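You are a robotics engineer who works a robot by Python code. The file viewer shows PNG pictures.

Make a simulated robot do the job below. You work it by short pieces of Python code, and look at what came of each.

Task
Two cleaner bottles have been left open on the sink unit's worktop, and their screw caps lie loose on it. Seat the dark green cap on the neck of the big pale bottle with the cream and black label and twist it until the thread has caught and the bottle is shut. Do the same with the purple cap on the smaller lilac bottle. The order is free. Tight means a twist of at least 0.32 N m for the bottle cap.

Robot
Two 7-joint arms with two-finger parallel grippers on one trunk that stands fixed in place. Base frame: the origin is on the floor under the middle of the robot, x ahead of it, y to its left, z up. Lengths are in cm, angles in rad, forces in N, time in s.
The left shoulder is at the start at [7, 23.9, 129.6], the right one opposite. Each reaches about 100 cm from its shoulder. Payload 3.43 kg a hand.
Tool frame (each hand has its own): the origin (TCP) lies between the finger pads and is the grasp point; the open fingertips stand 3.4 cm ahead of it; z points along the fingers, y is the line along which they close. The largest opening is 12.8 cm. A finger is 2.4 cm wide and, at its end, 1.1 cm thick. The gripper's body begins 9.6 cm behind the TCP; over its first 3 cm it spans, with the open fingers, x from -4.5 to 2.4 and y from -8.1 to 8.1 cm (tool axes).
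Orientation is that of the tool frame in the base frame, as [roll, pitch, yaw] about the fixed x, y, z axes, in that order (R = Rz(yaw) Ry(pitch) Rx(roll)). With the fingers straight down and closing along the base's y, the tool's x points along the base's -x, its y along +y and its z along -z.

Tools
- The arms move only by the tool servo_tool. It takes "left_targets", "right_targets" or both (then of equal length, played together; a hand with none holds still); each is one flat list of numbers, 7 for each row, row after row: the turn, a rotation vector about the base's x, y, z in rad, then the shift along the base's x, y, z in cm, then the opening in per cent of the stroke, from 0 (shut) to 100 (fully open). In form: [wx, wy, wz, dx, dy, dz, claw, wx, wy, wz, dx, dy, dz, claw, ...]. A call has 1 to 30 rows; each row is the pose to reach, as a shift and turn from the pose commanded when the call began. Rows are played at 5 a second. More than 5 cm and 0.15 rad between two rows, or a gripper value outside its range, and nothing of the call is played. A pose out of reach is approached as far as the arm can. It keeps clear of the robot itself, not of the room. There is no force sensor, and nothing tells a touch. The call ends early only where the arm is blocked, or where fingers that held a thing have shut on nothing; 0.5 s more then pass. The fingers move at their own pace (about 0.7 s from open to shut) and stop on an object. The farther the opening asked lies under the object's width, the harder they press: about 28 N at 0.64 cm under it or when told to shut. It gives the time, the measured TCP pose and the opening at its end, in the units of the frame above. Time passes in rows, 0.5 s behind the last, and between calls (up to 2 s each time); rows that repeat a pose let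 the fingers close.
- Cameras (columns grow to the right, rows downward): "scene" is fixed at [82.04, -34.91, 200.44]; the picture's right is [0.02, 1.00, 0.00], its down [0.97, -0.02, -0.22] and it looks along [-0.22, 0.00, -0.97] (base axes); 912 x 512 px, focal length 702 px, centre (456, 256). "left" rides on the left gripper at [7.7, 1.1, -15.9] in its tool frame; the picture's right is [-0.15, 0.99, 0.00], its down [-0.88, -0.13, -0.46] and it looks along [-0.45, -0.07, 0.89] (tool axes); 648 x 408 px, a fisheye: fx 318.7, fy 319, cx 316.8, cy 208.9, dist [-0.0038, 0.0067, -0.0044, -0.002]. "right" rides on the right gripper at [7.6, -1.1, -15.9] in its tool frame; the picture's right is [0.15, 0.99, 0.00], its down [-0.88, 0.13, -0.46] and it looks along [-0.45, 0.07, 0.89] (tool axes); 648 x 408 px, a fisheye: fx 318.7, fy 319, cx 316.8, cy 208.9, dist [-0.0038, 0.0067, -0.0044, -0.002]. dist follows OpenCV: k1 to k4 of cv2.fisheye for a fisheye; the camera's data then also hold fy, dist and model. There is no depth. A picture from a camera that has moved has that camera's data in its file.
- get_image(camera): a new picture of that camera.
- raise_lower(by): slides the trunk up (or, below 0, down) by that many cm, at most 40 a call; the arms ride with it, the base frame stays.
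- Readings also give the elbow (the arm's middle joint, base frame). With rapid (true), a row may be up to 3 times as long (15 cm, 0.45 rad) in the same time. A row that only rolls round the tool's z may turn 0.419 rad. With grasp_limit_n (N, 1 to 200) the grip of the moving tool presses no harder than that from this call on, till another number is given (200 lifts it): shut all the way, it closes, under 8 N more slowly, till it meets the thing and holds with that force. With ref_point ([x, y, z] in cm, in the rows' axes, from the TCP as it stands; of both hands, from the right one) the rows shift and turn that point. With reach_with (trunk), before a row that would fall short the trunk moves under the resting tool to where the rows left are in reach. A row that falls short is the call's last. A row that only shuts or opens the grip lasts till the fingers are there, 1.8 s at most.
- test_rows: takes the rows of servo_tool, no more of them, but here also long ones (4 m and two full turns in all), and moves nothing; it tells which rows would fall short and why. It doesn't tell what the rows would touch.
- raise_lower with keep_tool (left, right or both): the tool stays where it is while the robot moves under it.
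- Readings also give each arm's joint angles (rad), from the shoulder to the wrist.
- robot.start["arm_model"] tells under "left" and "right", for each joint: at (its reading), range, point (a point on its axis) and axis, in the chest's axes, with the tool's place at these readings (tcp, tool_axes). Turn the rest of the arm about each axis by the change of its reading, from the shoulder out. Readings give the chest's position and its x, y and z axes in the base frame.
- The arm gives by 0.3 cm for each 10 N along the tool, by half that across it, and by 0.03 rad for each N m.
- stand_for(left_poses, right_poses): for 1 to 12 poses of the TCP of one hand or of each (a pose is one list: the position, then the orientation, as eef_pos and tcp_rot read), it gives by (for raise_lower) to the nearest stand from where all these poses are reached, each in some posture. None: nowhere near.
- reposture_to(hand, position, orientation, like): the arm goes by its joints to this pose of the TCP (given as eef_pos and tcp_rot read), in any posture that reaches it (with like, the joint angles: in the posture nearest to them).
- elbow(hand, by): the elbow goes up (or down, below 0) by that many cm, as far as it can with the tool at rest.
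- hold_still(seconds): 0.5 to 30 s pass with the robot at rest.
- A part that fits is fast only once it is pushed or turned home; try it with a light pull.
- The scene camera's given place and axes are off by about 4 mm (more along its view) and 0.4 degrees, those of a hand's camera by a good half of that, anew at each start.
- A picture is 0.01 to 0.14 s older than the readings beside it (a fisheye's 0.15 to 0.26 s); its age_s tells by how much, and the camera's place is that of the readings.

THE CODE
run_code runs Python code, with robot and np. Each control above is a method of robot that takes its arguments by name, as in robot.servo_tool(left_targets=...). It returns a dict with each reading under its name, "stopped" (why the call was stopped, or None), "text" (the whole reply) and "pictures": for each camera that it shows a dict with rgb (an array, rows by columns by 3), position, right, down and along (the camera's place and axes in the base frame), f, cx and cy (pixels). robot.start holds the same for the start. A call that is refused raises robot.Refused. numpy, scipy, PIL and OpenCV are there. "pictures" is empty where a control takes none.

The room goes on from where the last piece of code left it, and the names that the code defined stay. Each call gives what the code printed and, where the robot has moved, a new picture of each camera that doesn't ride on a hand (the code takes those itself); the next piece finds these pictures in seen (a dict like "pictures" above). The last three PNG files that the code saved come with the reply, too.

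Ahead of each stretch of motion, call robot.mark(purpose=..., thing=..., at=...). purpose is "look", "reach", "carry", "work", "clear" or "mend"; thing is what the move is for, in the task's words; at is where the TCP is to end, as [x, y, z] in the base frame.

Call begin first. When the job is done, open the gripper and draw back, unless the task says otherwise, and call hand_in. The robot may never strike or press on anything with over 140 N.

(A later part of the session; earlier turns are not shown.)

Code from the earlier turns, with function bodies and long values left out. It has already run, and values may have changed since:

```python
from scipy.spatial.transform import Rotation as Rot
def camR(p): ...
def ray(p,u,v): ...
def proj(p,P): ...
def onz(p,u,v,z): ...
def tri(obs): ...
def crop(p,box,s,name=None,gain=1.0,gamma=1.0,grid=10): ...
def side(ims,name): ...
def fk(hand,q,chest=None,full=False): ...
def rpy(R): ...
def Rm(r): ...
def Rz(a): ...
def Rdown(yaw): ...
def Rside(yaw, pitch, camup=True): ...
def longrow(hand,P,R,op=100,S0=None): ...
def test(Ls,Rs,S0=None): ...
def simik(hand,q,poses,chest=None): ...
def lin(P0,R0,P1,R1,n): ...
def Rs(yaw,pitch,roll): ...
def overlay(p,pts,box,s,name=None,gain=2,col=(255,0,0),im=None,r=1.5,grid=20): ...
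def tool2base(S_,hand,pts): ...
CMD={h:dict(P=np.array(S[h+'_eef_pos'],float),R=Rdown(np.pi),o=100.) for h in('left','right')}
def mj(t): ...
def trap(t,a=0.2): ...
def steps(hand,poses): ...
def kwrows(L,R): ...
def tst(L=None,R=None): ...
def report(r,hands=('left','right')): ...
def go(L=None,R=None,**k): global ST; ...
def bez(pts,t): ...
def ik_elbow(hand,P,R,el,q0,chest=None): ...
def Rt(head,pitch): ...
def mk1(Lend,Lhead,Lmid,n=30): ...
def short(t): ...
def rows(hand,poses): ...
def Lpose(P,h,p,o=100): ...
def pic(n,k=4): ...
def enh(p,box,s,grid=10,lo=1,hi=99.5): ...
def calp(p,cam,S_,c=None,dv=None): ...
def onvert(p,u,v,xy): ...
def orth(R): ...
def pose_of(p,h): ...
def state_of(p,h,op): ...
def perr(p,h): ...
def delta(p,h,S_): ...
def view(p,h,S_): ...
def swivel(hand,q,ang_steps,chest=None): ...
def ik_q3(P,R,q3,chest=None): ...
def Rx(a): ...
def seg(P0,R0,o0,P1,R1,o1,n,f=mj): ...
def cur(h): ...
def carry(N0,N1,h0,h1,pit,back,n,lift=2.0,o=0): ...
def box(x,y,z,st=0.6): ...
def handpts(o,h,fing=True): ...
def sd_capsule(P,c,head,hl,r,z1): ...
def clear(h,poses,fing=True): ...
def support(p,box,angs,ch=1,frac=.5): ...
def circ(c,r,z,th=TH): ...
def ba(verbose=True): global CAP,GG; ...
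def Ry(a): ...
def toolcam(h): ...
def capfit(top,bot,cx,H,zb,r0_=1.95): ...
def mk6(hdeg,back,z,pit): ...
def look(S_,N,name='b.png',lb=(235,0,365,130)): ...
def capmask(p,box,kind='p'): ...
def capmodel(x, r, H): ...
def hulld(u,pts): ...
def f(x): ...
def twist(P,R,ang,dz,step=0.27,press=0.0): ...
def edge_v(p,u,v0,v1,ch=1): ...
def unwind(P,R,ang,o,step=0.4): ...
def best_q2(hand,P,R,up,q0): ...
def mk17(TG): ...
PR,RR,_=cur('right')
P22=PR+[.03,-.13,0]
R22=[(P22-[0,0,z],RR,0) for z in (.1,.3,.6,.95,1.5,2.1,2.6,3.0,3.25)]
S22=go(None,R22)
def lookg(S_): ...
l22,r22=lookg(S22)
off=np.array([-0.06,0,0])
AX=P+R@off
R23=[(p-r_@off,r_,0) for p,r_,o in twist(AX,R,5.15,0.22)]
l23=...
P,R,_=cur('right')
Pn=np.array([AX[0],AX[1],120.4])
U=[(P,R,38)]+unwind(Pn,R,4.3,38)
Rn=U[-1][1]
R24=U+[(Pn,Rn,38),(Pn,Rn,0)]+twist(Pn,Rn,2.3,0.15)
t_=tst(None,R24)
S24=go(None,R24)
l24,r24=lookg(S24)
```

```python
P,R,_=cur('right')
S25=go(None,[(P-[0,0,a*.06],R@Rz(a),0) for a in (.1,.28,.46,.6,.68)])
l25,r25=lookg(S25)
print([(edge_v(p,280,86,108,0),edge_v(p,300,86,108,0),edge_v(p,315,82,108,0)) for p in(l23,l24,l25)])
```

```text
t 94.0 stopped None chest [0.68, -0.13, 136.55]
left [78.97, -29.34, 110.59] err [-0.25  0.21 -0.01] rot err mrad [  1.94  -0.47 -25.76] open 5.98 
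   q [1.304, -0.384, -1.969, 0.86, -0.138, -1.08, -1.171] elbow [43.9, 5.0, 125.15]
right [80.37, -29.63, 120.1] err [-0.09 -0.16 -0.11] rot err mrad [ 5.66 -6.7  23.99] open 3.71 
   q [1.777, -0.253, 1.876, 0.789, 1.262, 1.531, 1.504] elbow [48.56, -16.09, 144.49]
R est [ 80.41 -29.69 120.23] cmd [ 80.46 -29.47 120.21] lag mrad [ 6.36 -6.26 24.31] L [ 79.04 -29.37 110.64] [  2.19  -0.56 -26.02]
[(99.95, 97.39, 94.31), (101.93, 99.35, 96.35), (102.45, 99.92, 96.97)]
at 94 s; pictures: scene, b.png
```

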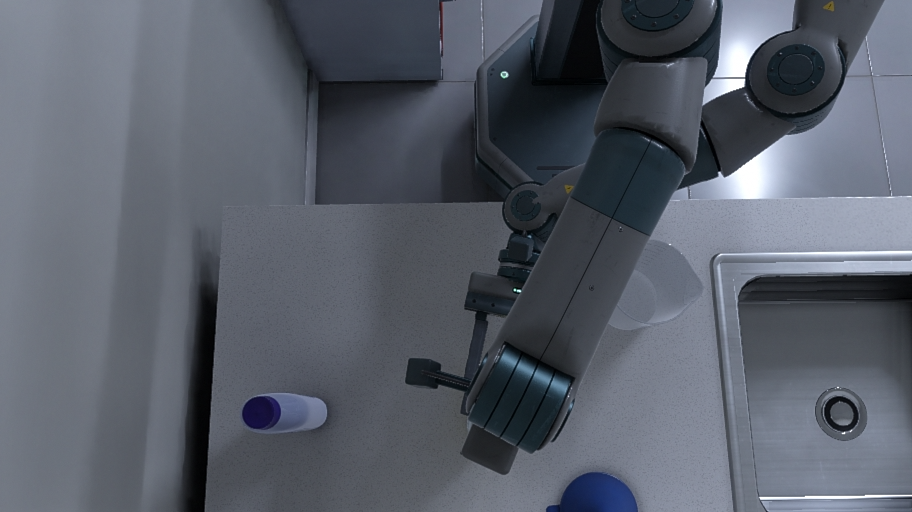

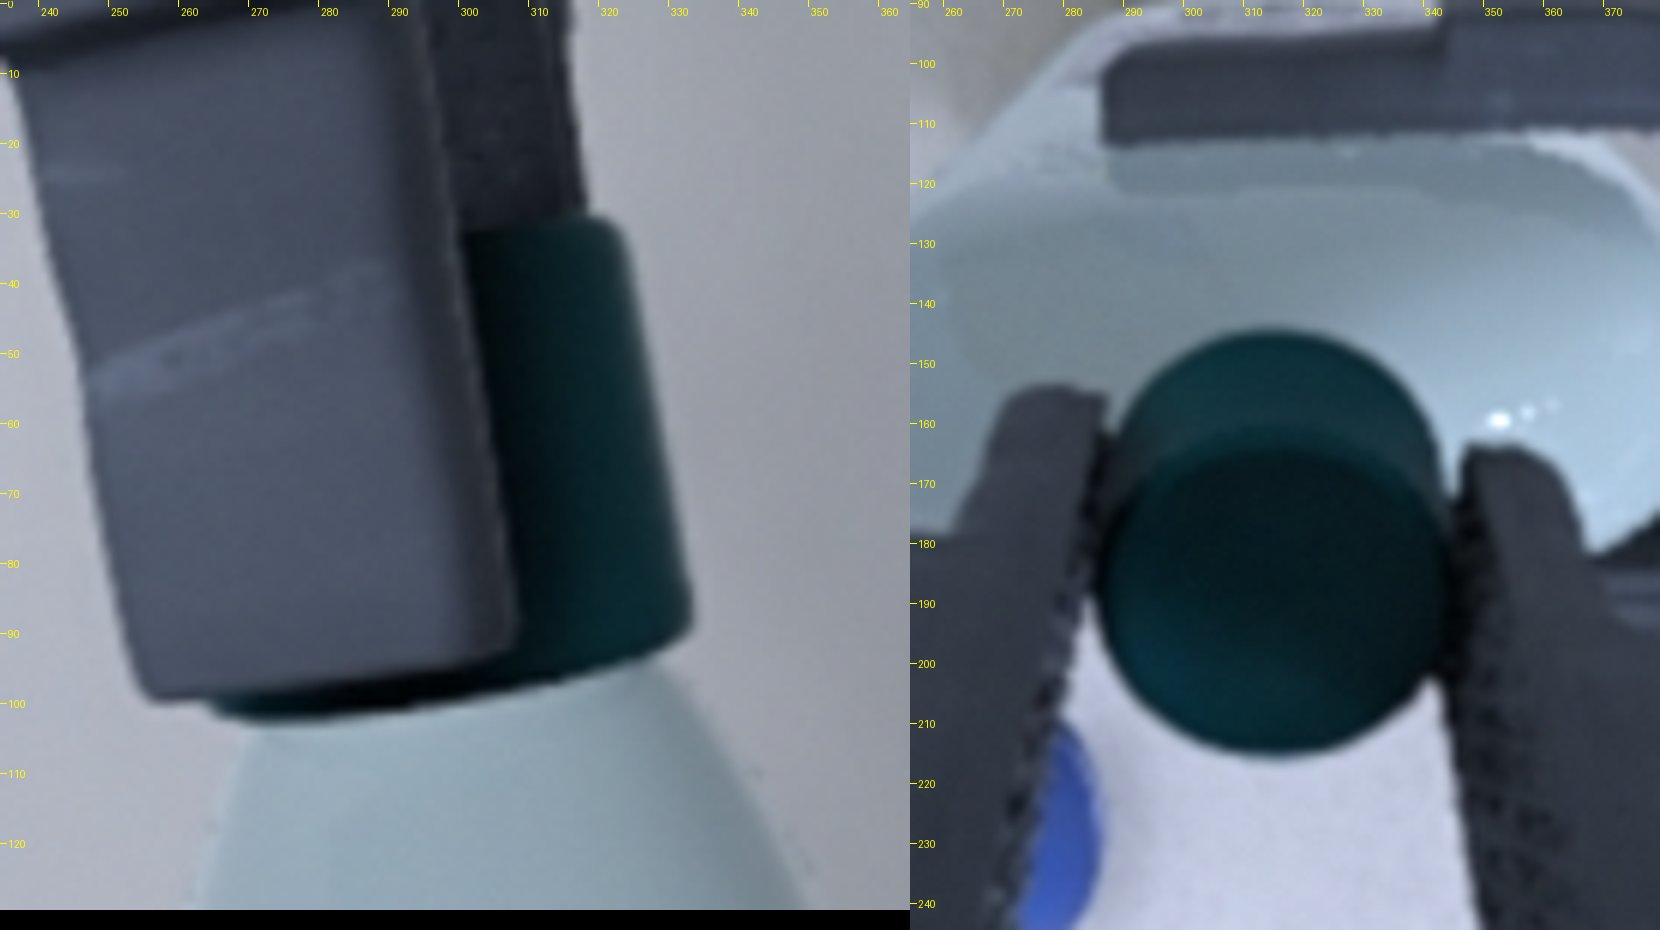

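```python
PR,RR,_=cur('right');PL,RL,_=cur('left')
u=RL[:,2]*[1,1,0];u/=np.linalg.norm(u)
PRe=np.array([72,-38,133.]);PLe=PL-u*17+[0,0,3]
R26=[(PR,RR,42),(PR,RR,55),(PR+[0,0,.3],RR,60)];L26=[(PL,RL,0),(PL,RL,60),(PL,RL,78)]
for t in np.linspace(0,1,12)[1:]:
    s=float(mj(t))
    R26.append((bez([PR+[0,0,.3],PR+[0,0,7],PR+[-2,-2,11],PRe],s),RR,60+20*s)); L26.append((PL+(PLe-PL)*s,RL,80))
t_=tst(L26,R26);print(t_,clear('left',L26[2:]),clear('right',R26[2:]))
if t_[0].startswith('every'):
    robot.mark(purpose='clear',thing='big pale bottle',at=PRe.tolist())
    S26=go(L26,R26)
    l26=pic('left');r26=pic('right')
    crop(l26,(0,0,648,408),2,'a.png',gain=1.5,grid=0);crop(r26,(0,0,648,408),2,'b.png',gain=1.5,grid=0)
```

```text
('every row is in reach', (np.float64(2.35), 0.0), (np.float64(2.46), 0.0)) {'big': (1.6, 0), 'jug': (5.2, 2)} {'big': (2.0, 0)}
t 98.7 stopped None chest [0.52, -0.19, 136.46]
left [62.3, -25.94, 113.61] err [-0.26  0.22  0.01] rot err mrad [4.28 6.2  0.2 ] open 10.33 
   q [1.368, -0.265, -1.962, 1.578, -0.096, -1.684, -1.232] elbow [46.31, 9.57, 127.2]
right [71.94, -38.2, 132.88] err [-0.06 -0.2  -0.12] rot err mrad [ 6.47 -4.97  1.99] open 10.3 
   q [2.0, -0.26, 1.834, 1.105, 1.147, 1.628, 1.225] elbow [45.64, -16.11, 153.4]
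at 99 s; pictures: scene, a.png, b.png
```

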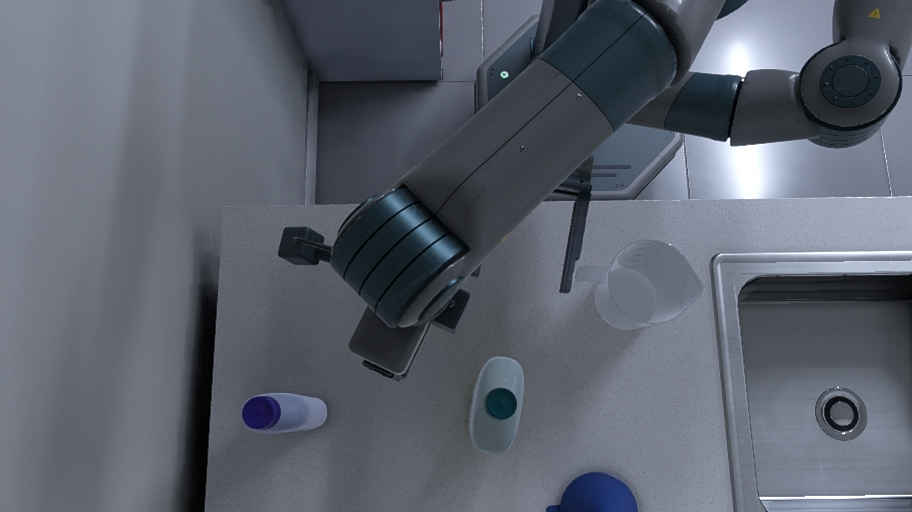

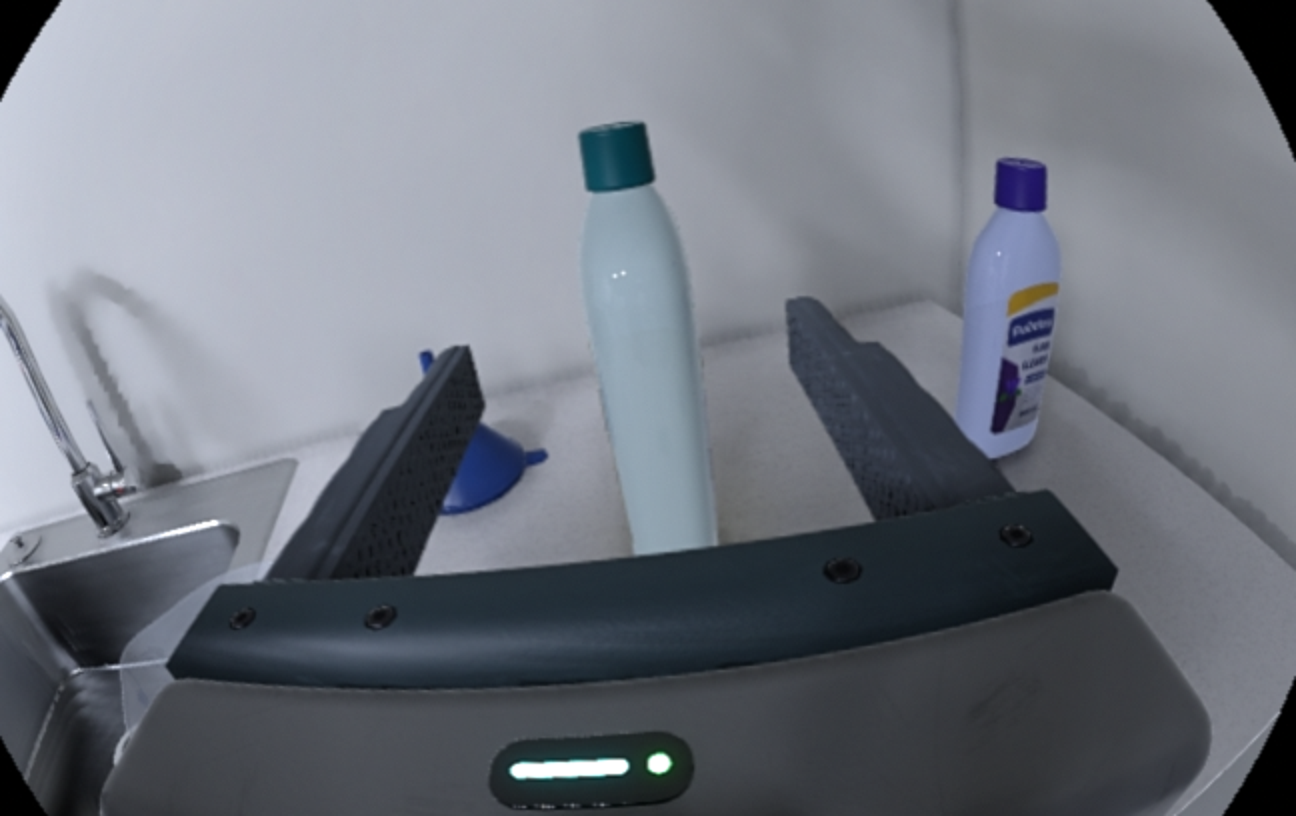

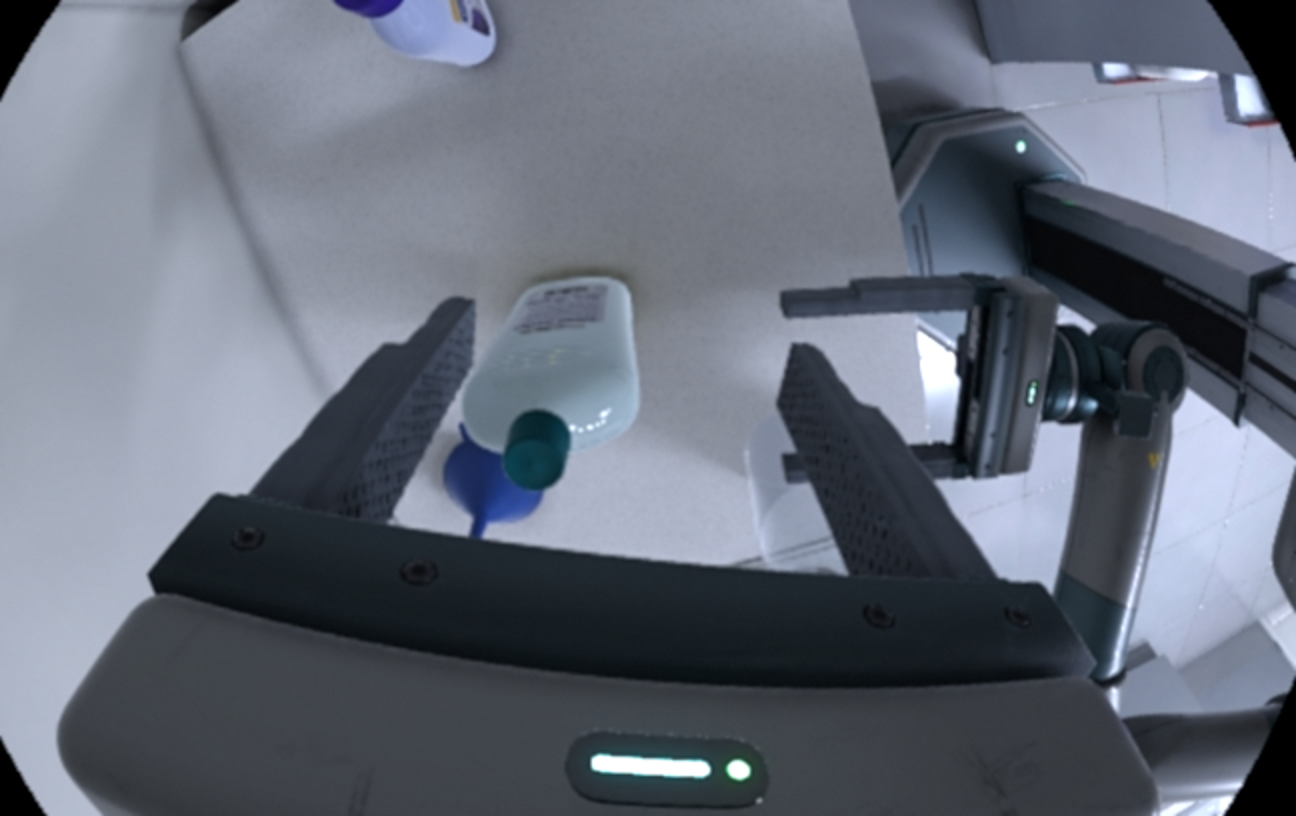

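Request:
hand_in()

```text
Handed in.
```

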